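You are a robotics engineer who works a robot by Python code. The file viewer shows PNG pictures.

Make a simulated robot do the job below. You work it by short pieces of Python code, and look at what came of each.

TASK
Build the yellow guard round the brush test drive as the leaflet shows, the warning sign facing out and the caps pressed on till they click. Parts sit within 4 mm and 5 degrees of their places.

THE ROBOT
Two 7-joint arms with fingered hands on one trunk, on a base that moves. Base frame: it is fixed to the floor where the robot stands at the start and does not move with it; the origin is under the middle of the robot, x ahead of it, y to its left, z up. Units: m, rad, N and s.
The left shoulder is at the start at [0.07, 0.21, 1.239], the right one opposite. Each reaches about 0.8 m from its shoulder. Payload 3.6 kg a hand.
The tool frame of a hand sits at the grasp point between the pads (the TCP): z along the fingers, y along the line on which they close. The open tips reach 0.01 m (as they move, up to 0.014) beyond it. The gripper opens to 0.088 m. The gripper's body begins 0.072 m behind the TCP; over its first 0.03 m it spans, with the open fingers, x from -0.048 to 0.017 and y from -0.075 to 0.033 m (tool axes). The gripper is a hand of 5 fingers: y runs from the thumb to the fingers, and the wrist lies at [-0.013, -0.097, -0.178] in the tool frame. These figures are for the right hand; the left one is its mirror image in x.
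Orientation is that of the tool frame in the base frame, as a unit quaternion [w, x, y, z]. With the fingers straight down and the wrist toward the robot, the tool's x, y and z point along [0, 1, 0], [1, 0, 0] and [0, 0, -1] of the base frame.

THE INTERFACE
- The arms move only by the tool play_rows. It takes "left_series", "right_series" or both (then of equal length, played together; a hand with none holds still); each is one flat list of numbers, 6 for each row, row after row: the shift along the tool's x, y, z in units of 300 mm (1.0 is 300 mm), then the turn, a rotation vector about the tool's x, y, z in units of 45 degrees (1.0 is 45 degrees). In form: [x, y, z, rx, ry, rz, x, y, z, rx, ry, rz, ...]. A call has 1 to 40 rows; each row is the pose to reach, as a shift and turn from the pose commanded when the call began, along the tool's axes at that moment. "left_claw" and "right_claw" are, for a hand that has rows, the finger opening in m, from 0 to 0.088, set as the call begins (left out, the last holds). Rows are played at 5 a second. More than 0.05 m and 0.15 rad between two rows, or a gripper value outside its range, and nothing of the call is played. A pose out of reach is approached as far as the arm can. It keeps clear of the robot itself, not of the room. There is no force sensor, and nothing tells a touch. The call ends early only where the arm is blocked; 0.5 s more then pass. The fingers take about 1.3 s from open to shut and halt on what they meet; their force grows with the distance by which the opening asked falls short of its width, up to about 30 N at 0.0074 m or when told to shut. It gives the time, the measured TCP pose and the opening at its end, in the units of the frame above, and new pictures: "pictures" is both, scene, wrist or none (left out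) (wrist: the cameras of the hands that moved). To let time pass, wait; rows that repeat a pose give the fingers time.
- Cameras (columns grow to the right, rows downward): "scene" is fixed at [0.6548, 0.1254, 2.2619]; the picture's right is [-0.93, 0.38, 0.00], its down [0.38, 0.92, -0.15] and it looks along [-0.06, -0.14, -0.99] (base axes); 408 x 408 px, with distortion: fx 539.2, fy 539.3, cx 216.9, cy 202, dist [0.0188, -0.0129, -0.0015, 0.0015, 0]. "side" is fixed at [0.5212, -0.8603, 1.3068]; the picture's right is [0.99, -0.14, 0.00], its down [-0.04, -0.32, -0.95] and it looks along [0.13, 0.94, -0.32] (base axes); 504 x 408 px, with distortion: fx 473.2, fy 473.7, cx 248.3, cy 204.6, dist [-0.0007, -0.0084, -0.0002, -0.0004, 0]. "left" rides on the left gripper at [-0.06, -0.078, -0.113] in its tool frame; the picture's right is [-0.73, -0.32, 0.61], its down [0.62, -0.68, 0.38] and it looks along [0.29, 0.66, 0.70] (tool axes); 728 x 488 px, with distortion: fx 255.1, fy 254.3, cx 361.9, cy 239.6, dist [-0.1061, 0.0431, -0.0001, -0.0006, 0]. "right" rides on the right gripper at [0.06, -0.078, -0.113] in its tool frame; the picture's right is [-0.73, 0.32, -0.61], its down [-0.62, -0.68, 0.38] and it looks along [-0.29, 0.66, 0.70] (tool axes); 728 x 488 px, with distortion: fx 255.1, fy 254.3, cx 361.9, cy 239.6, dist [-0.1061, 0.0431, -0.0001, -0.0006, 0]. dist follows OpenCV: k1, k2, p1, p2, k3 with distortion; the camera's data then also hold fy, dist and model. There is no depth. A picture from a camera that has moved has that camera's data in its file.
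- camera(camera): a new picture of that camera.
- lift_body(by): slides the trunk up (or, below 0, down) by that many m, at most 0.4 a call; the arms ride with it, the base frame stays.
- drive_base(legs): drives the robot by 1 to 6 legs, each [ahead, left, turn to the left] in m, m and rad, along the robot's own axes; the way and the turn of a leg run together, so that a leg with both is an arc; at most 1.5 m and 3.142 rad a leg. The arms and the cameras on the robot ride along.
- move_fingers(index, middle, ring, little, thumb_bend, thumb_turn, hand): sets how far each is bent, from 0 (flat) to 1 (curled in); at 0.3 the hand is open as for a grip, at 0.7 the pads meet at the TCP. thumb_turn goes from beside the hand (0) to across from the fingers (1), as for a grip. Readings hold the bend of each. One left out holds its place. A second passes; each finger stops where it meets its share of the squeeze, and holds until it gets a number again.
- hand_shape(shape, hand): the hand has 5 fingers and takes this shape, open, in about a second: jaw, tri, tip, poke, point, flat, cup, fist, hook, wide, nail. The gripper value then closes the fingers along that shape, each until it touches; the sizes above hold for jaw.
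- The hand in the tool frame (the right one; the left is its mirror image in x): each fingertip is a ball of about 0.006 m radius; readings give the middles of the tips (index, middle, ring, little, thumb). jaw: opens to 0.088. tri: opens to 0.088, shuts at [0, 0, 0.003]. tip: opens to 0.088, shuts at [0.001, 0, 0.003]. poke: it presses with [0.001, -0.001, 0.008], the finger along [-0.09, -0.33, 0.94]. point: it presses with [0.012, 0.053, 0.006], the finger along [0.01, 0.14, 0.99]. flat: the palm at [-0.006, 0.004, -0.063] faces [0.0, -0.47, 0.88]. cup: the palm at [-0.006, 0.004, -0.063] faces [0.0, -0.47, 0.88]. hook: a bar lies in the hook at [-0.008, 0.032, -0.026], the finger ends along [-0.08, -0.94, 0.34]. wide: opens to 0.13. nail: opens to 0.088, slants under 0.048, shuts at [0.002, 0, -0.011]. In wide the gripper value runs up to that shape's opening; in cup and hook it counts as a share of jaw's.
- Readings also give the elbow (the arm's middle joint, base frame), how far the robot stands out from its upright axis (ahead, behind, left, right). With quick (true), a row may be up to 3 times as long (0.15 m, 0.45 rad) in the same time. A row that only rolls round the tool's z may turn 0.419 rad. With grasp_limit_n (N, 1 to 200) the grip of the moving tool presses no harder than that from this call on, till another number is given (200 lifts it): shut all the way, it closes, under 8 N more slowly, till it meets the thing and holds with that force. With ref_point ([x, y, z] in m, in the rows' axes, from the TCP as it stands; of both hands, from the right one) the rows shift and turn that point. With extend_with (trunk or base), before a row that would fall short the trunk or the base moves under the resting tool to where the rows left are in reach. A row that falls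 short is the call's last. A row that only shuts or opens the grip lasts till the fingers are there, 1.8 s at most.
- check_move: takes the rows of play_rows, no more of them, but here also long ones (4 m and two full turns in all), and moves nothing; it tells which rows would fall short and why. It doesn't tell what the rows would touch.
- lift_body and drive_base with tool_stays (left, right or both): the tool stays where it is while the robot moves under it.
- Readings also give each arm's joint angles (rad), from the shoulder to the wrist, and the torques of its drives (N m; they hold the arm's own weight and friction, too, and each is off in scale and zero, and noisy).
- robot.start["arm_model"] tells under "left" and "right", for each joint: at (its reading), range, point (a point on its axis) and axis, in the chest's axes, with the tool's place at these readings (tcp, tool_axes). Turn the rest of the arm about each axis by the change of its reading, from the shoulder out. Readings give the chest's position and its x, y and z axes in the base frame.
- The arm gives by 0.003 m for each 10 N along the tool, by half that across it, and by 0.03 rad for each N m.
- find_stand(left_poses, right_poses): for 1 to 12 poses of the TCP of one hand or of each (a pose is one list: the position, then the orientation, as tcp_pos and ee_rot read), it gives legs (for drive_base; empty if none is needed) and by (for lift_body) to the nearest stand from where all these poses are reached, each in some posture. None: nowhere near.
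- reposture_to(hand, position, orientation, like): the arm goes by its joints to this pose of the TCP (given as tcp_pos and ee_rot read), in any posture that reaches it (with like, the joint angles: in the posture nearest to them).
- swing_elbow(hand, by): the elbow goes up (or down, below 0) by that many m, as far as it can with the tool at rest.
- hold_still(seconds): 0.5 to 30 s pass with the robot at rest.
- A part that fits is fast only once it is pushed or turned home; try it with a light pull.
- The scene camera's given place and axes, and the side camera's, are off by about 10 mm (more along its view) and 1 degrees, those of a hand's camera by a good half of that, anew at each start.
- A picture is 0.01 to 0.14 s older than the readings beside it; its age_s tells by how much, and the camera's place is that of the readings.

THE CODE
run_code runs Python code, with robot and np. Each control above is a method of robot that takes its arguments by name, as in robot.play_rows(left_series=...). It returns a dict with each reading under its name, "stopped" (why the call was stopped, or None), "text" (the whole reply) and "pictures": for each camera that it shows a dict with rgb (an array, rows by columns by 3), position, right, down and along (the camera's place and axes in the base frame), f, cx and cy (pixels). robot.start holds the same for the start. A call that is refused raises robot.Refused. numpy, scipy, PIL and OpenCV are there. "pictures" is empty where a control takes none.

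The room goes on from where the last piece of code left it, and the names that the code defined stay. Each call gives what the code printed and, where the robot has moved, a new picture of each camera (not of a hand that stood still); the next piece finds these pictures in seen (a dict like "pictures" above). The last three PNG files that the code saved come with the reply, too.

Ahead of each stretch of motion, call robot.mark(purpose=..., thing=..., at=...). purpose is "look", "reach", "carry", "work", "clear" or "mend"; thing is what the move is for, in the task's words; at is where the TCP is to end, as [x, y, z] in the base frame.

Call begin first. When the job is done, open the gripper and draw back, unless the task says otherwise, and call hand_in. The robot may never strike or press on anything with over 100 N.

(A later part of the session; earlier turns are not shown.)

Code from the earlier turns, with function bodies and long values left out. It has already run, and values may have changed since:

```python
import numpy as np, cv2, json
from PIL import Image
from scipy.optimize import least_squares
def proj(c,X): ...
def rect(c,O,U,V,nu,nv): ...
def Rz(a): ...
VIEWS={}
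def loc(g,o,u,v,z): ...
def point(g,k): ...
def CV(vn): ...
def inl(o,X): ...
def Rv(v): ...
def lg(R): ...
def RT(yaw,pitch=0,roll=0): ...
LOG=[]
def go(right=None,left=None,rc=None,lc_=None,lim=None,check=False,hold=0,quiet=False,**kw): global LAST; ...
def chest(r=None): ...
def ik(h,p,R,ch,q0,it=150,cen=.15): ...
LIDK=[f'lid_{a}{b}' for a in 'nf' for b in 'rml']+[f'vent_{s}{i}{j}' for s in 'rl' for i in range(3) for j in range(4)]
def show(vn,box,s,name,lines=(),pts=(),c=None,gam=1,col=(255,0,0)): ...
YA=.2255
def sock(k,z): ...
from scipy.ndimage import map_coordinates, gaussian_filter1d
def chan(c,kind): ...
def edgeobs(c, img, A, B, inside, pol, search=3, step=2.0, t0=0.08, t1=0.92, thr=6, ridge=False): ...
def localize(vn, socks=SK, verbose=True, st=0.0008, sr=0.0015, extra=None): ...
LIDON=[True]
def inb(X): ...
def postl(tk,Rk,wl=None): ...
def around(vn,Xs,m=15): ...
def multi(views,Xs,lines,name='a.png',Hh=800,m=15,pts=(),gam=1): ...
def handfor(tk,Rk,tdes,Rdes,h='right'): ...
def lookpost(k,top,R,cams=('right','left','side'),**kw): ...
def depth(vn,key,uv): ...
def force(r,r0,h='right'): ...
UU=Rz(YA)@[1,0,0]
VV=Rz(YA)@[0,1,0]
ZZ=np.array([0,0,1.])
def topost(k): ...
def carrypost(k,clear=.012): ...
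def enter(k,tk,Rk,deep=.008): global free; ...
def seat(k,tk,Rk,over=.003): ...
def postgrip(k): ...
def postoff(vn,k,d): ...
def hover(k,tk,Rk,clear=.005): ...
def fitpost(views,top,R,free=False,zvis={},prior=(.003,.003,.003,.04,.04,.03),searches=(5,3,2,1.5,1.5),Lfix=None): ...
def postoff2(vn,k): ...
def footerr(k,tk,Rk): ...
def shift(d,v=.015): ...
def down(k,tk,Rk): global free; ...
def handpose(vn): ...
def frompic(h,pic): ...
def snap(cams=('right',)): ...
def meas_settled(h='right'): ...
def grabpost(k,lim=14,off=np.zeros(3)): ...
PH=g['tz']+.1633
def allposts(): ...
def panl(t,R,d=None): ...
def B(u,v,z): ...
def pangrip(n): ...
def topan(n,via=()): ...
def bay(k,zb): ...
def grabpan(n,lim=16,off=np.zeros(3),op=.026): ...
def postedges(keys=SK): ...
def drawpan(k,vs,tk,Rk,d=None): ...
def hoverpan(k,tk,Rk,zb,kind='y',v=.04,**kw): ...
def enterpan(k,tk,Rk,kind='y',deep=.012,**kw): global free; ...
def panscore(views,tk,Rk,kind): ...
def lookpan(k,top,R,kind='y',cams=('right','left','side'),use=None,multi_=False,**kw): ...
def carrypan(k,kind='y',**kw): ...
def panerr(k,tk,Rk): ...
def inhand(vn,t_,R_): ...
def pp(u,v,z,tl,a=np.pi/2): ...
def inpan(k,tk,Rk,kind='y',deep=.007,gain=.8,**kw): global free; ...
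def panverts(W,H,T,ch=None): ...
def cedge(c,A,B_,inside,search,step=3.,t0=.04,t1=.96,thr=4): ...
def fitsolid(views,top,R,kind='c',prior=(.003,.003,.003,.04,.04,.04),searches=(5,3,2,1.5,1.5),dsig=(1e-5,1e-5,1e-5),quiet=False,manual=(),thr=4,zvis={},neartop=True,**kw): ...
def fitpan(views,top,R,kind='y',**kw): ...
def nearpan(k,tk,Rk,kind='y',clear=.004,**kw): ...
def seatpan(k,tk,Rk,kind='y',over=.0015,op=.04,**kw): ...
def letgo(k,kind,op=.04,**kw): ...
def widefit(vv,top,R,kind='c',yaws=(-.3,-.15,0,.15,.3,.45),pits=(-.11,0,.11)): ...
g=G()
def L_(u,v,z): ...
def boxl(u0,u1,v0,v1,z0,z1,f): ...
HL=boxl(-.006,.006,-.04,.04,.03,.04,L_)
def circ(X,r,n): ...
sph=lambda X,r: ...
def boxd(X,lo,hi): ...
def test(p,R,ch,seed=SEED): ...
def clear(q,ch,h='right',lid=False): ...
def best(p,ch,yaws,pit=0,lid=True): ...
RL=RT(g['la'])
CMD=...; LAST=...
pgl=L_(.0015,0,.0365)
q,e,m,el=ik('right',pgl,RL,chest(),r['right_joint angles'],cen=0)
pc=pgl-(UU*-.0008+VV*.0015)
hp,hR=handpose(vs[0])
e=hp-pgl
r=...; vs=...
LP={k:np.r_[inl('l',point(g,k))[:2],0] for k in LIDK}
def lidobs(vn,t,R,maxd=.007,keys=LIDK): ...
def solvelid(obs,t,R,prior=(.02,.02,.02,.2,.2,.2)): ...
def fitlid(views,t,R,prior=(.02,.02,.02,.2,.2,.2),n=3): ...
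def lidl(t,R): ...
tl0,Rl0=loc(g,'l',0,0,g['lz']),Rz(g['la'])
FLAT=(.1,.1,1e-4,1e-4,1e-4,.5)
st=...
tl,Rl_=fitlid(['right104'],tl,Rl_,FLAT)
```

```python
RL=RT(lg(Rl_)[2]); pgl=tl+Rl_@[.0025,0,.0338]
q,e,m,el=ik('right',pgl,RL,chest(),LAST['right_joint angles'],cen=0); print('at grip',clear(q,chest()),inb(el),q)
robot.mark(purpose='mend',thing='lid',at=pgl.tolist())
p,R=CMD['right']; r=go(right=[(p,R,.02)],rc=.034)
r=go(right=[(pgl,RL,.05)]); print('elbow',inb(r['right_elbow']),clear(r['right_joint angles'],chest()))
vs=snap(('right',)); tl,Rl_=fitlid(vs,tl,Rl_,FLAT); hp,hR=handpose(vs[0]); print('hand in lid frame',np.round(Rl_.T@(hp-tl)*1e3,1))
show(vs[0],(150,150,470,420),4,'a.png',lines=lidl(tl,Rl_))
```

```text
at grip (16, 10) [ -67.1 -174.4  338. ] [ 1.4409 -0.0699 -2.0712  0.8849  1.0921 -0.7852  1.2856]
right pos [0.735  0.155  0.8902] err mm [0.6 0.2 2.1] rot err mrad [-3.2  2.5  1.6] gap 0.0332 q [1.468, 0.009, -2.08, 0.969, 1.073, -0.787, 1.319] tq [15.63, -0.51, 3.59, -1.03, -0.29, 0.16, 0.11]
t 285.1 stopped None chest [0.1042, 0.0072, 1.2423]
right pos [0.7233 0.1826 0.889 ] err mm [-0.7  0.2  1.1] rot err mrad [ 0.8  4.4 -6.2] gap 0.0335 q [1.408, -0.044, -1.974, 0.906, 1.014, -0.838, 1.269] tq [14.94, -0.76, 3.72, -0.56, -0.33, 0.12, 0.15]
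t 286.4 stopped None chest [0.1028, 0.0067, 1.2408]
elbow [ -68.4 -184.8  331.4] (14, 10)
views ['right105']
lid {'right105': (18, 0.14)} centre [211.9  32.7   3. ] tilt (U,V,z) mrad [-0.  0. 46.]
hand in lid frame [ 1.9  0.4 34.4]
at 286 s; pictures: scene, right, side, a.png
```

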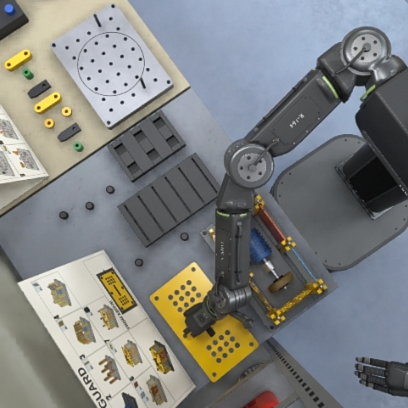

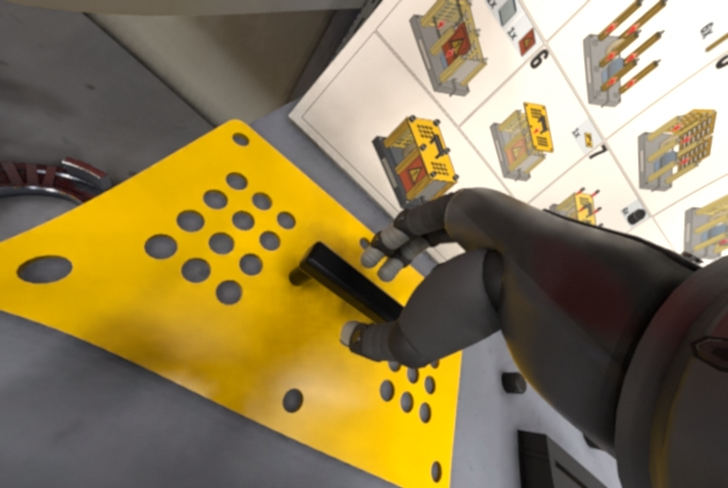

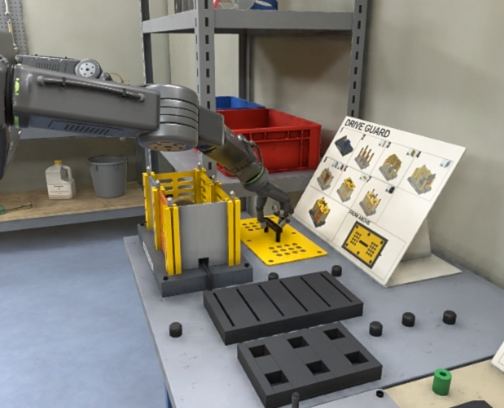

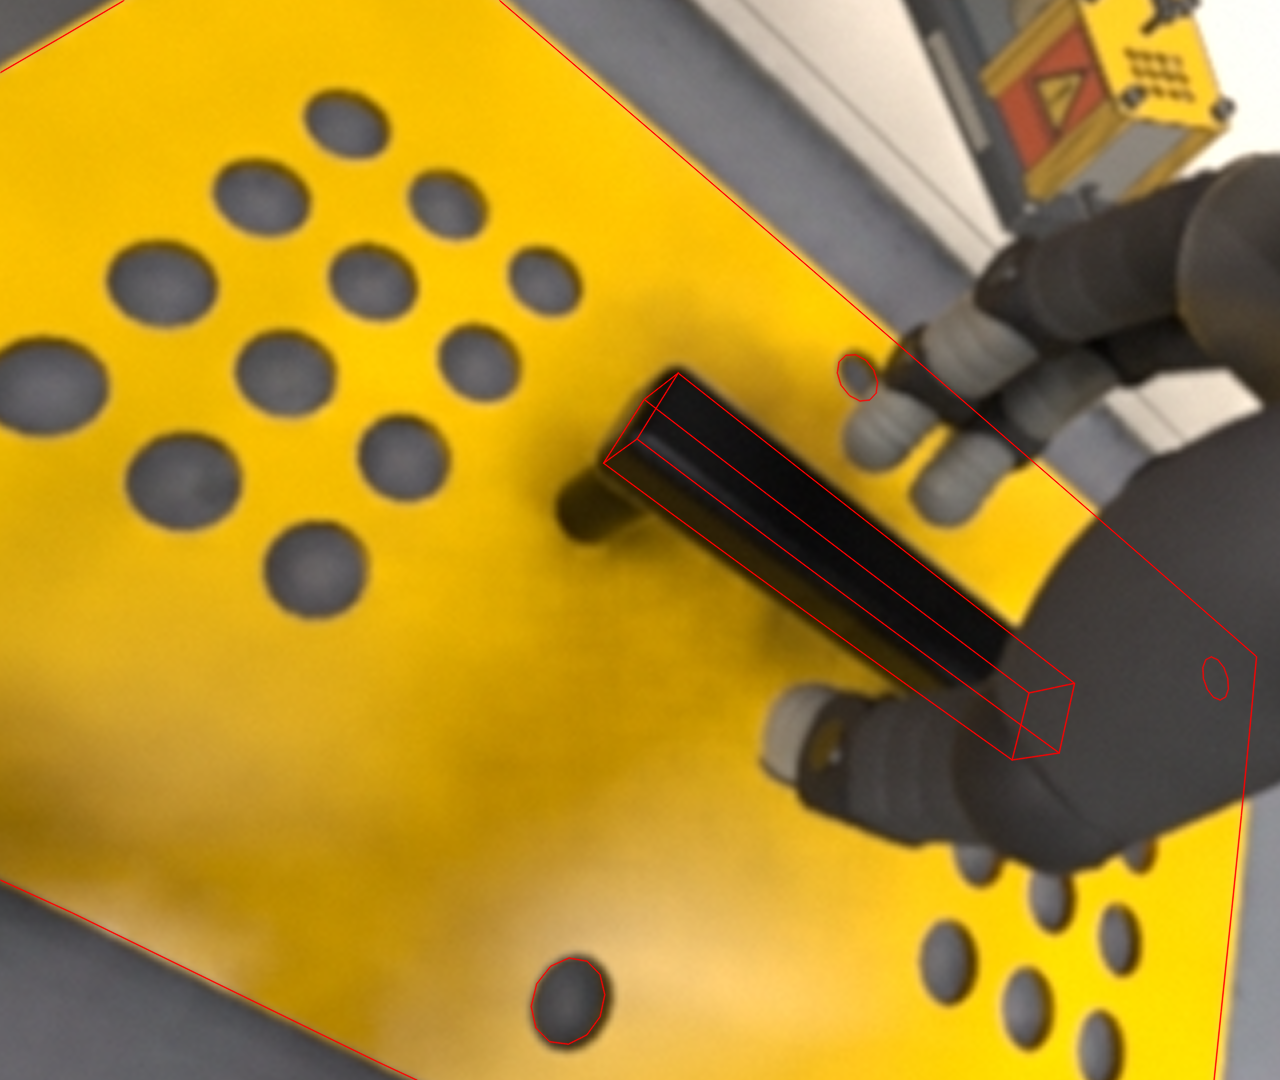

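```python
p,R=CMD['right']
r=go(right=[(p,R,.02)],rc=0.,lim=200); print(r['right_fingertips']); r0_=r
vs=snap(('right',)); tl,Rl_=fitlid(vs,tl,Rl_); hp,hR=handpose(vs[0]); LINH=(hR.T@(tl-hp),hR.T@Rl_); print('hand in lid frame',np.round(Rl_.T@(hp-tl)*1e3,1))
if abs((Rl_.T@(hp-tl))[1])<.003 and r['right_finger_gap']>.007:
    robot.mark(purpose='carry',thing='lid',at=B(.002,0,.2).tolist())
    r=go(right=[(p+ZZ*.006,R,.02),(p+ZZ*.03,R,.05)]); print(r['right_fingertips'],force(r,r0_))
    vs=snap(('right','side')); hp,hR=handpose(vs[0]); tl,Rl_=fitlid(vs,hp+hR@LINH[0],hR@LINH[1]); print('hand in lid frame',np.round(Rl_.T@(hp-tl)*1e3,1))
show(vs[0],(0,50,480,488),3,'a.png',lines=lidl(tl,Rl_))
```

```text
right pos [0.7234 0.1828 0.8886] err mm [-0.6  0.4  0.7] rot err mrad [ 2.8  0.4 -6.2] gap 0.0062 q [1.408, -0.044, -1.976, 0.908, 1.009, -0.836, 1.274] tq [15.46, -0.66, 3.35, -0.66, -0.25, 0.05, 0.08]
t 288.3 stopped None chest [0.1029, 0.0068, 1.2408]
[[0.0073, 0.0096, 0.0048], [-0.0078, 0.0099, 0.0031], [-0.021, -0.0058, -0.0505], [-0.0298, -0.0064, -0.0556], [0.0005, -0.0123, 0.0025]]
views ['right106']
lid {'right106': (20, 0.04)} centre [211.5  32.7   3.7] tilt (U,V,z) mrad [-3.5 -2.3 46.6]
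hand in lid frame [ 2.4  0.4 33.3]
at 288 s; pictures: scene, right, side, a.png
```

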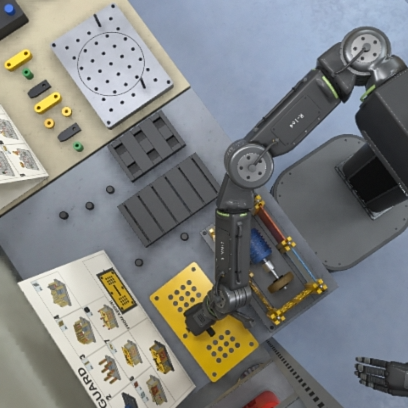

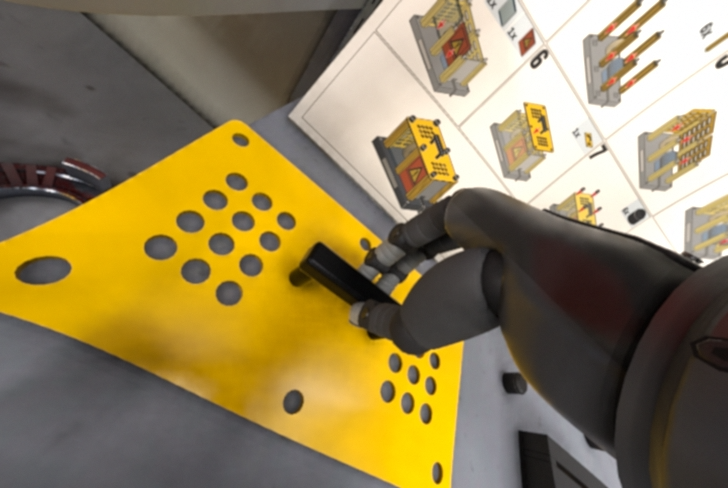

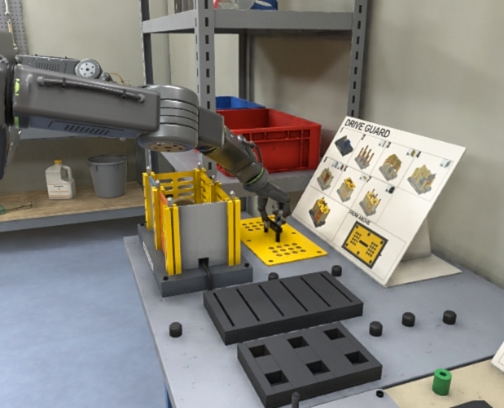

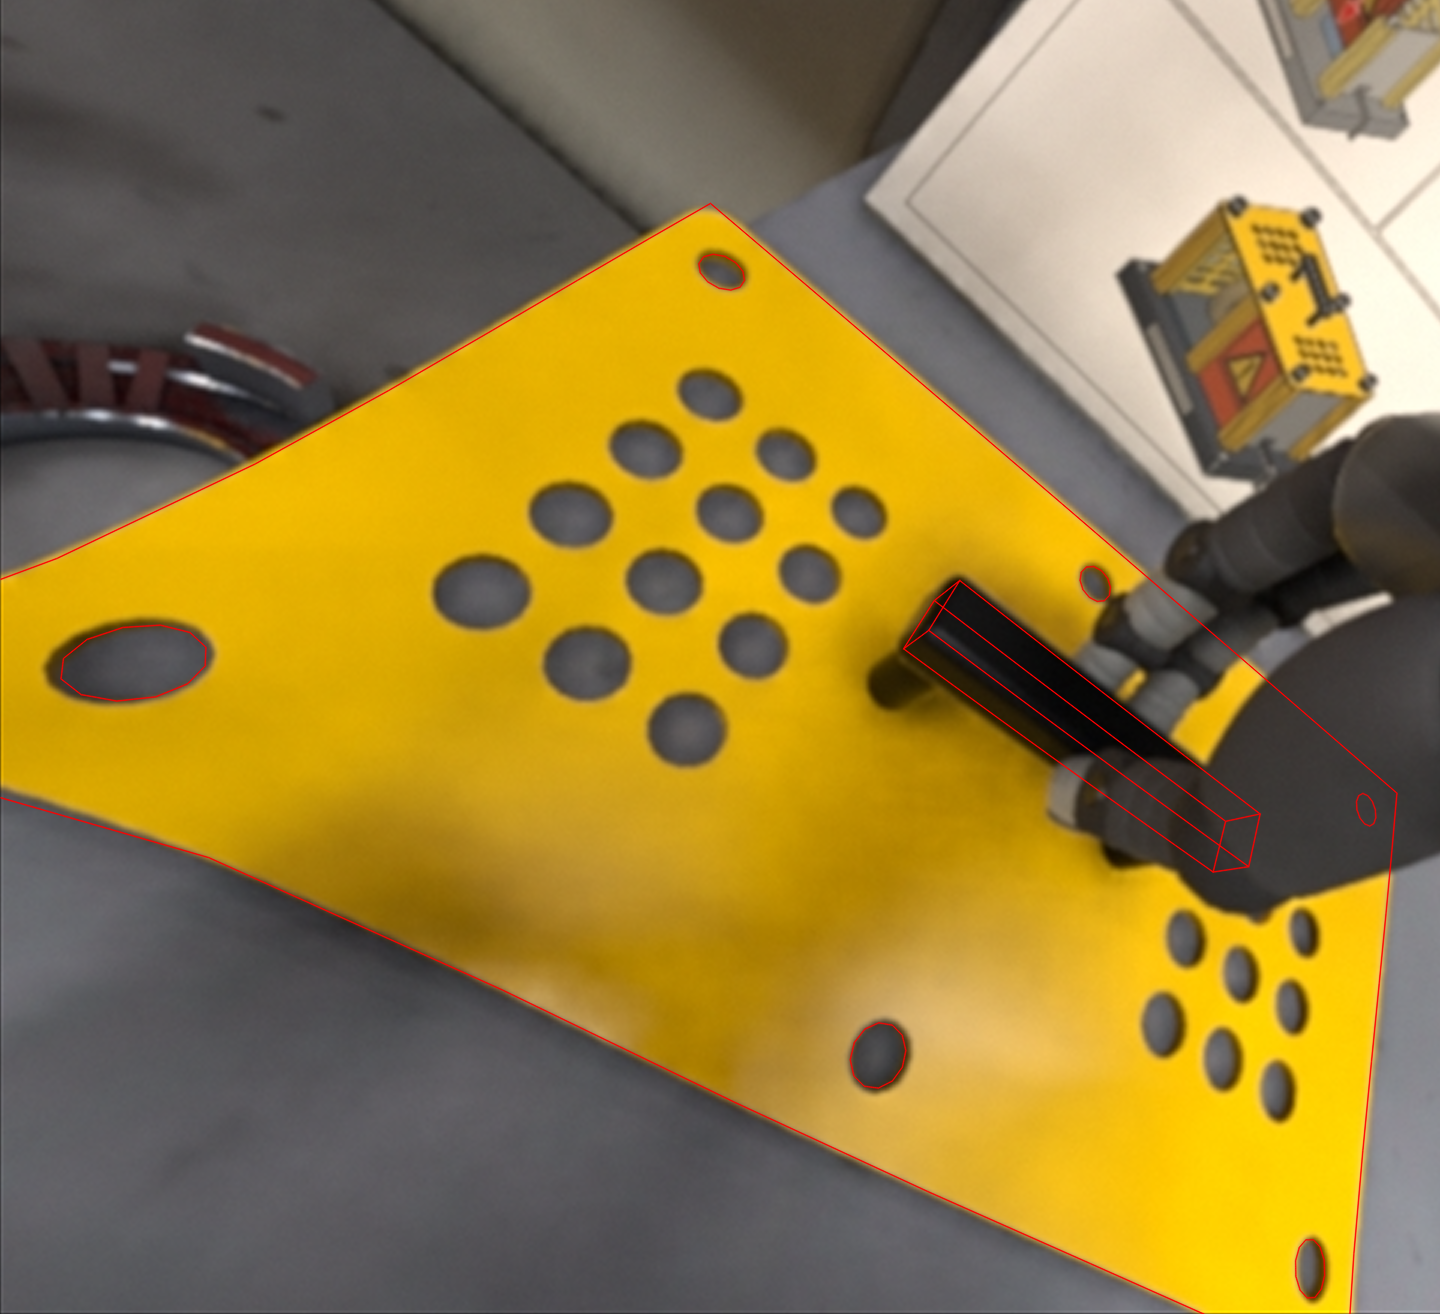

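```python
robot.mark(purpose='carry',thing='lid',at=B(.002,0,.2).tolist())
r=go(right=[(p+ZZ*.006,R,.02),(p+ZZ*.03,R,.05)]); print(r['right_fingertips'],force(r,r0_))
vs=snap(('right','side')); hp,hR=handpose(vs[0])
show(vs[0],(0,50,480,488),3,'a.png',lines=lidl(hp+hR@LINH[0],hR@LINH[1]))
tl,Rl_=fitlid(vs,hp+hR@LINH[0],hR@LINH[1]); print('hand in lid frame',np.round(Rl_.T@(hp-tl)*1e3,1))
```

```text
right pos [0.7234 0.1823 0.9199] err mm [-0.6 -0.1  2. ] rot err mrad [ 2.4  3.2 -6.2] gap 0.0058 q [1.431, 0.003, -1.874, 0.986, 0.976, -0.922, 1.241] tq [18.25, -1.08, 4.99, -0.64, -0.55, 0.29, 0.11]
t 289.9 stopped None chest [0.105, 0.0078, 1.2429]
[[0.0073, 0.0096, 0.0048], [-0.0078, 0.0099, 0.0031], [-0.0211, -0.0053, -0.0533], [-0.0307, -0.0059, -0.0581], [0.0005, -0.0123, 0.0025]] [-0.6  0.2  5.5]
views ['right107', 'side107']
lid {'right107': (21, 0.13), 'side107': (13, 0.36)} centre [211.4  31.   33.4] tilt (U,V,z) mrad [-33.9  26.4  30.4]
hand in lid frame [ 2.6  0.6 34. ]
at 290 s; pictures: scene, right, side, a.png
```

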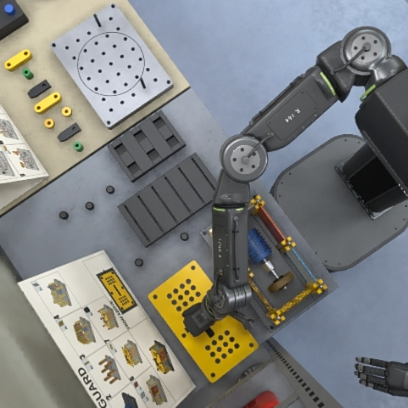

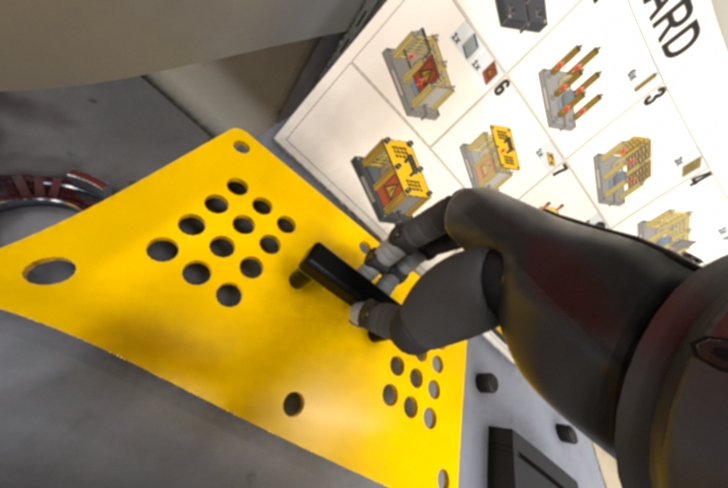

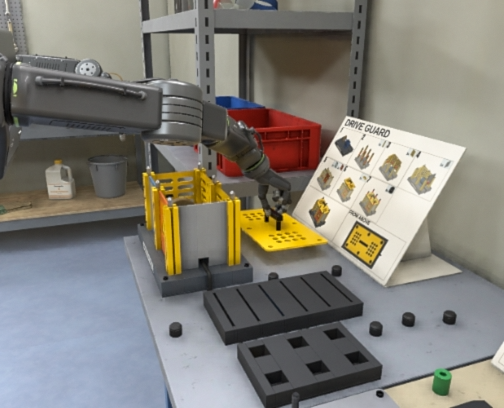

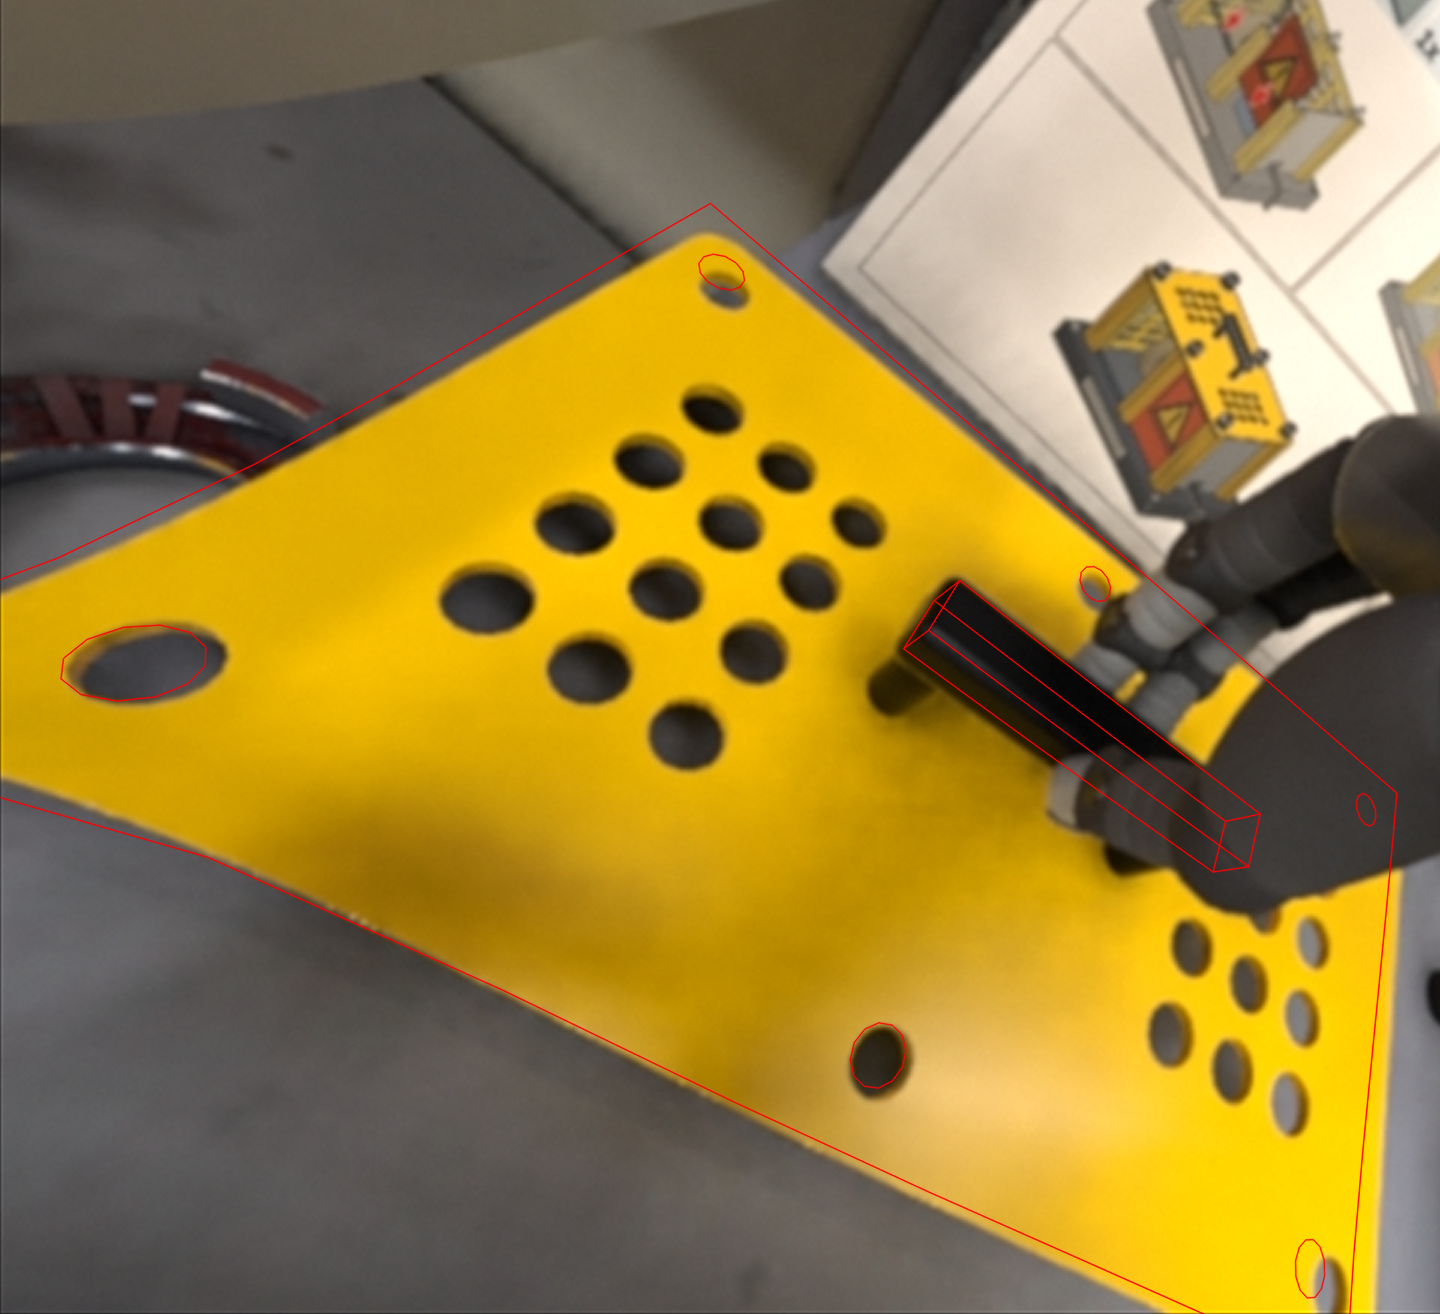

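```python
def inhand(vn,t,R): hp,hR=handpose(vn); return (hR.T@(t-hp),hR.T@R)
LINH=inhand(vs[0],tl,Rl_)
def lidto(z): return B(0,0,0)*[1,1,0]+ZZ*z,Rz(YA)
td,Rd=lidto(PH+.034); Rn=Rd@LINH[1].T; pn=td-Rn@LINH[0]
p,R=CMD['right']
w=[(np.r_[p[:2],pn[2]+.035],Rn,.11,.05),(pn+ZZ*.03,Rn,.12,.02),(pn,Rn,.05)]
r=go(right=w,check=True)
if 'every row is in reach' in r['text']:
    r=go(right=w); print(r['right_fingertips'])
    vs=snap(('right','left','side','scene')); hp,hR=handpose(vs[0]); t_,R_=hp+hR@LINH[0],hR@LINH[1]
    show(vs[0],(0,50,480,488),3,'a.png',lines=lidl(t_,R_))
    multi(vs[1:3],lidl(t_,R_)[0]+[B(0,0,.1)],lidl(t_,R_)+allposts(),'b.png',m=20)
```

```text
21 rows every row is in reach
right fingertips at the last pose, as now bent (base frame): [[0.532, 0.113, 1.081], [0.536, 0.099, 1.081], [0.523, 0.08, 1.137], [0.525, 0.07, 1.141], [0.513, 0.101, 1.082]]
right pos [0.5242 0.1031 1.0837] err mm [-0.4 -1.2  0.7] rot err mrad [-3.1 -1.6  3.7] gap 0.0057 q [2.133, 0.281, -2.023, 2.175, 1.171, -1.196, 1.976] tq [12.16, 0.51, 4.82, -1.84, -0.92, -0.13, 0.17]
t 294.5 stopped None chest [0.1032, 0.0066, 1.2418]
[[0.0073, 0.0096, 0.0048], [-0.0078, 0.0099, 0.0031], [-0.0205, -0.0039, -0.0548], [-0.0309, -0.0049, -0.0587], [-0.0009, -0.012, 0.0021]]
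views ['right108', 'left108', 'side108', 'scene108']
at 295 s; pictures: scene, right, side, a.png, b.png
```

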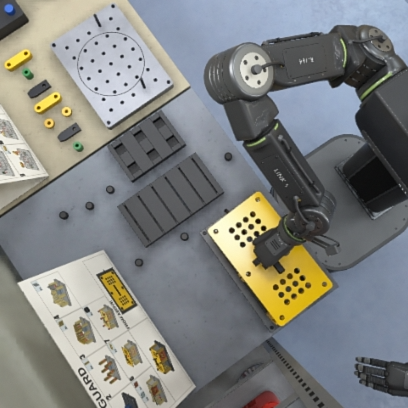

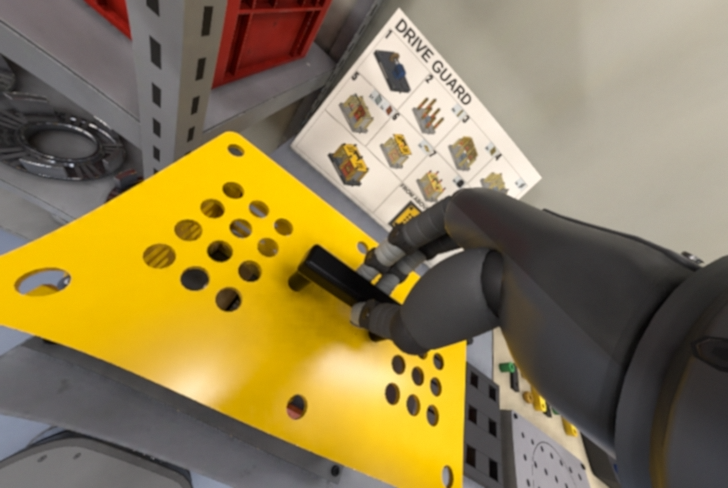

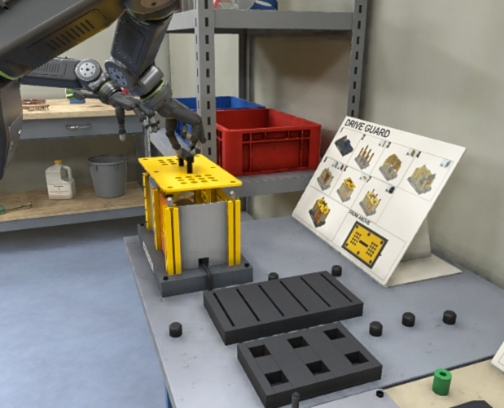

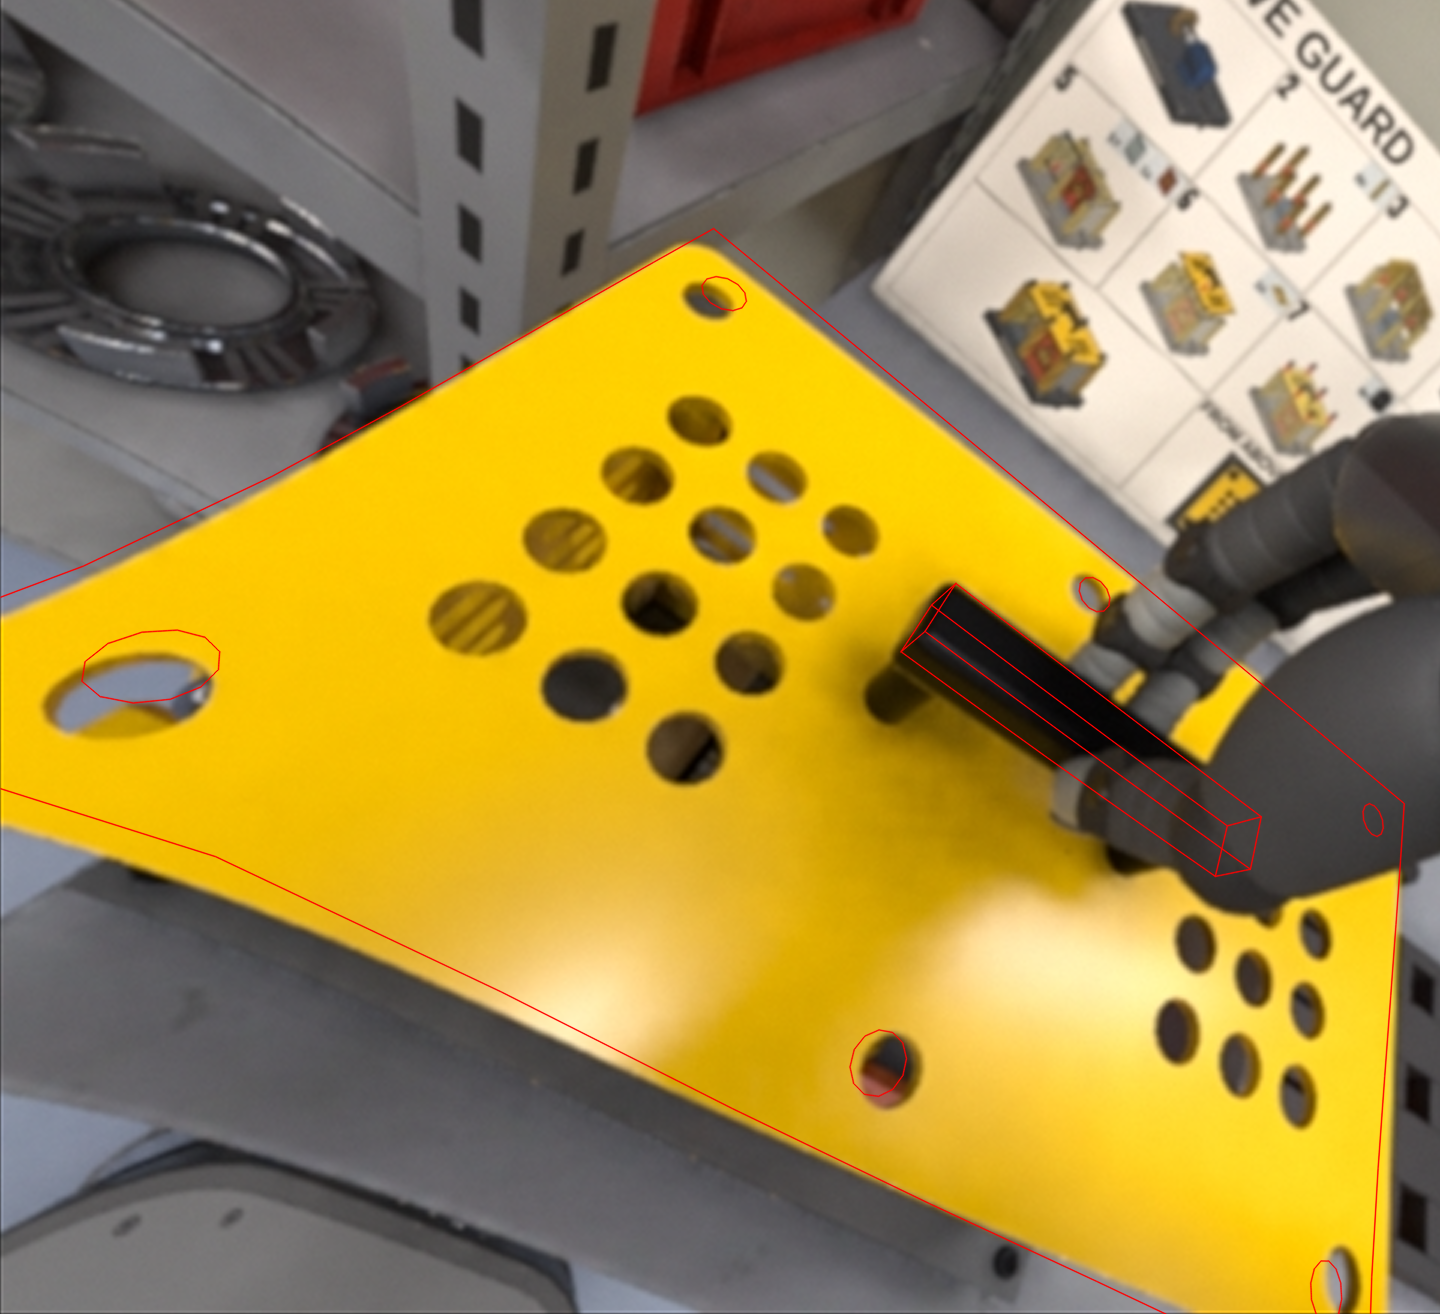

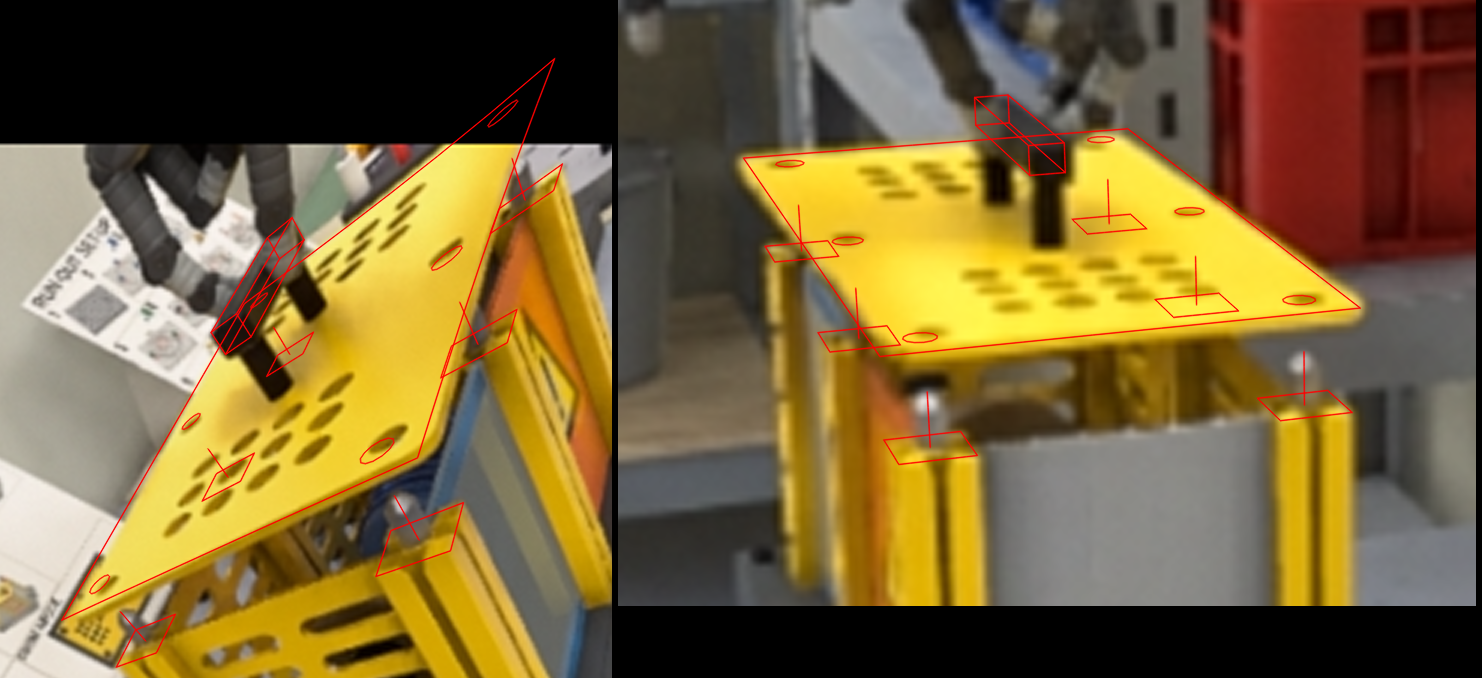

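```python
LD=dict(rh=.0055,rv=.006,W=.074,H=.134,T=.002)
def rimobs(c,Lum,X,ex,ey,r,se,n=16):
    out=[]; H,W=Lum.shape
    for a in np.arange(n)/n*2*np.pi:
        d=np.cos(a)*ex+np.sin(a)*ey; tg=-np.sin(a)*ex+np.cos(a)*ey; P=X+r*d
        if (P-c['position'])@c['along']<.02: continue
        u,u2,uc=proj(c,[P,P+1e-4*tg,X]); t_=(u2-u)/np.linalg.norm(u2-u); n_=np.array([-t_[1],t_[0]])
        if n_@(u-uc)<0: n_=-n_
        rp=n_@(u-uc)
        if rp<2.2 or not(8<u[0]<W-9 and 8<u[1]<H-9): continue
        sv=min(se,rp*.6); s=np.arange(-sv-1,sv+1.01,.25); pr=map_coordinates(Lum,[u[1]+s*n_[1],u[0]+s*n_[0]],order=1)
        if pr[-1]<150: continue
        gr=gaussian_filter1d(pr,2,order=1,mode='nearest')*4; th=max(8,.5*gr.max())
        ii=[i for i in range(3,len(s)-3) if gr[i]>th and gr[i]>=gr[i-1] and gr[i]>gr[i+1]]
        if not ii: continue
        i=ii[-1]; dd=.5*(gr[i-1]-gr[i+1])/(gr[i-1]-2*gr[i]+gr[i+1]-1e-9); out.append((a,u+n_*(s[i]+.25*dd),n_))
    return out
def fitlid2(views,t,R,searches=(5,3,2,1.5),freed=False,prior=(.01,.01,.01,.1,.1,.1),floatcam=True):
    keys=['rh','rv','W','H']; d0=np.array([LD[k] for k in keys]); x=np.r_[np.zeros(12),d0]; CC={vn:CV(vn) for vn in views}
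    def model(x,M):  # M rows: base point(3), d/drh(3), d/drv(3), d/dW(3), d/dH(3)
        return M[:,0]+M[:,1]*x[12]+M[:,2]*x[13]+M[:,3]*x[14]+M[:,4]*x[15]
    def pose(x,vn):
        tk,Rk=t+x[:3],Rv(x[3:6])@R
        if vn.startswith('right'): cp=CC[vn]['position']; D=Rv(x[9:12]); tk,Rk=cp+D@(tk-cp)+x[6:9],D@Rk
        return tk,Rk
    for se in searches:
        DD={}
        for vn in views:
            c=CC[vn]; im=c['rgb'].astype(np.float32); Lum=(im[...,0]+im[...,1])/2; Y=chan(c,'y'); tk,Rk=pose(x,vn); D=[]; sv=se if vn[:2] in('ri','le') else min(se,2); z=np.zeros(3)
            for k in LIDK:
                big=k[0]=='v'
                for a,uv,n in rimobs(c,Lum,tk+Rk@LP[k],Rk[:,0],Rk[:,1],x[13] if big else x[12],sv):
                    dv=np.array([np.cos(a),np.sin(a),0]); D.append(([LP[k],z if big else dv,dv if big else z,z,z],uv,n,.8))
            cl=Rk.T@(c['position']-tk); yv=lambda u:map_coordinates(Y,[[u[1]],[u[0]]],order=1)[0]
            for (a0,b0),(a1,b1),nn in(((-1,-1),(1,-1),(0,-1)),((1,-1),(1,1),(1,0)),((1,1),(-1,1),(0,1)),((-1,1),(-1,-1),(-1,0))):
                vis=cl[0]*nn[0]+cl[1]*nn[1]>abs(nn[0])*x[14]+abs(nn[1])*x[15]; zz=-LD['T'] if vis else 0
                A=tk+Rk@[a0*x[14],b0*x[15],zz]; B_=tk+Rk@[a1*x[14],b1*x[15],zz]
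                for tt,uv,n,s in edgeobs(c,Y,A,B_,tk,1,sv,step=4,t0=.06,t1=.94,thr=14):
                    if yv(uv+2.5*n)<40 and yv(uv-2*n)>80: D.append(([[0,0,zz],z,z,[a0+tt*(a1-a0),0,0],[0,b0+tt*(b1-b0),0]],uv,n,.7))
            if D: DD[vn]=[np.array([d[k] for d in D],float) for k in range(4)]
        def res(x,raw=False):
            o={}
            for vn,(M,U,N,S) in DD.items():
                tk,Rk=pose(x,vn); o[vn]=((proj(CC[vn],model(x,M)@Rk.T+tk)-U)*N).sum(1)/(1 if raw else S)
            if raw: return o
            e=np.concatenate(list(o.values())); k=max(1.2,se*.6)
            return np.r_[e/(1+(e/k)**2)**.4,x[:6]/np.array(prior),x[6:12]/(np.array([.0003]*3+[.0007]*3) if floatcam else 1e-6),(x[12:]-d0)/(.002 if freed else 1e-6)]
        x=least_squares(res,x,x_scale=[1e-3]*3+[1e-2]*3+[1e-3]*10).x
    tk,Rk=t+x[:3],Rv(x[3:6])@R
    print('lid',{vn:(len(e),round(float(np.median(np.abs(e))),2)) for vn,e in res(x,True).items()},'cam',np.round(x[6:12]*1e3,1),'dims',np.round(x[12:]*1e3,2))
    print(' centre',inb(tk),'tilt (U,V,z) mrad',np.round(Rz(-YA)@lg(Rk@Rz(-YA))*1e3,1),'holes-studs mm',{k:tuple(float(v) for v in np.round(inl('b',tk+Rk@LP['lid_'+k])*1e3-inl('b',sock(k,PH))*1e3,1)) for k in('nr','nl','fr','fl')})
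    return tk,Rk,x
localize(vs[1],socks=[],extra=postedges())
tl,Rl_=fitlid(vs[:1],t_,R_)
tl,Rl_,x=fitlid2(vs[:1],tl,Rl_,freed=True,floatcam=False)
tl,Rl_,x=fitlid2(vs,tl,Rl_,freed=True)
fitlid2(vs[1:],tl,Rl_,freed=True)
show(vs[0],(0,50,480,488),3,'a.png',lines=lidl(tl,Rl_)); multi(vs[1:],lidl(tl,Rl_)[0]+[B(0,0,.1)],lidl(tl,Rl_)+allposts(),'b.png',m=10,Hh=640)
```

```text
left108 edges 0 other 43 med px 0.18 corr [-0.1  0.5 -0.5 -0.3 -0.1  0.5]
lid {'right108': (21, 0.21)} centre [ -2.1   0.3 197.6] tilt (U,V,z) mrad [-10.6  22.9  31.6]
lid {'right108': (506, 0.14)} cam [ 0. -0.  0. -0. -0.  0.] dims [  5.75   6.6   74.98 134.95]
 centre [ -2.    0.3 198.3] tilt (U,V,z) mrad [-11.9  21.2  32. ] holes-studs mm {'nr': (1.9, -1.5, 37.7), 'nl': (-5.9, -1.7, 34.9), 'fr': (1.8, 2.3, 35.1), 'fl': (-5.9, 2.1, 32.3)}
lid {'right108': (506, 0.15), 'left108': (248, 0.11), 'side108': (105, 0.2), 'scene108': (504, 0.15)} cam [-0.2 -0.3  0.5 -1.  -0.2  0.1] dims [  5.73   6.56  75.03 135.  ]
 centre [ -1.7   0.6 197.6] tilt (U,V,z) mrad [-10.4  21.4  31.9] holes-studs mm {'nr': (2.2, -1.2, 36.8), 'nl': (-5.5, -1.4, 34.4), 'fr': (2.2, 2.6, 34.3), 'fl': (-5.6, 2.5, 31.8)}
lid {'left108': (240, 0.15), 'side108': (100, 0.18), 'scene108': (506, 0.11)} cam [-0. -0.  0. -0.  0.  0.] dims [  5.6    6.37  75.75 135.56]
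 centre [ -1.7   0.6 197.5] tilt (U,V,z) mrad [-8.8 22.4 31.5] holes-studs mm {'nr': (2.2, -1.2, 36.5), 'nl': (-5.5, -1.4, 34.5), 'fr': (2.1, 2.6, 33.8), 'fl': (-5.5, 2.4, 31.8)}
at 295 s; pictures: a.png, b.png
```

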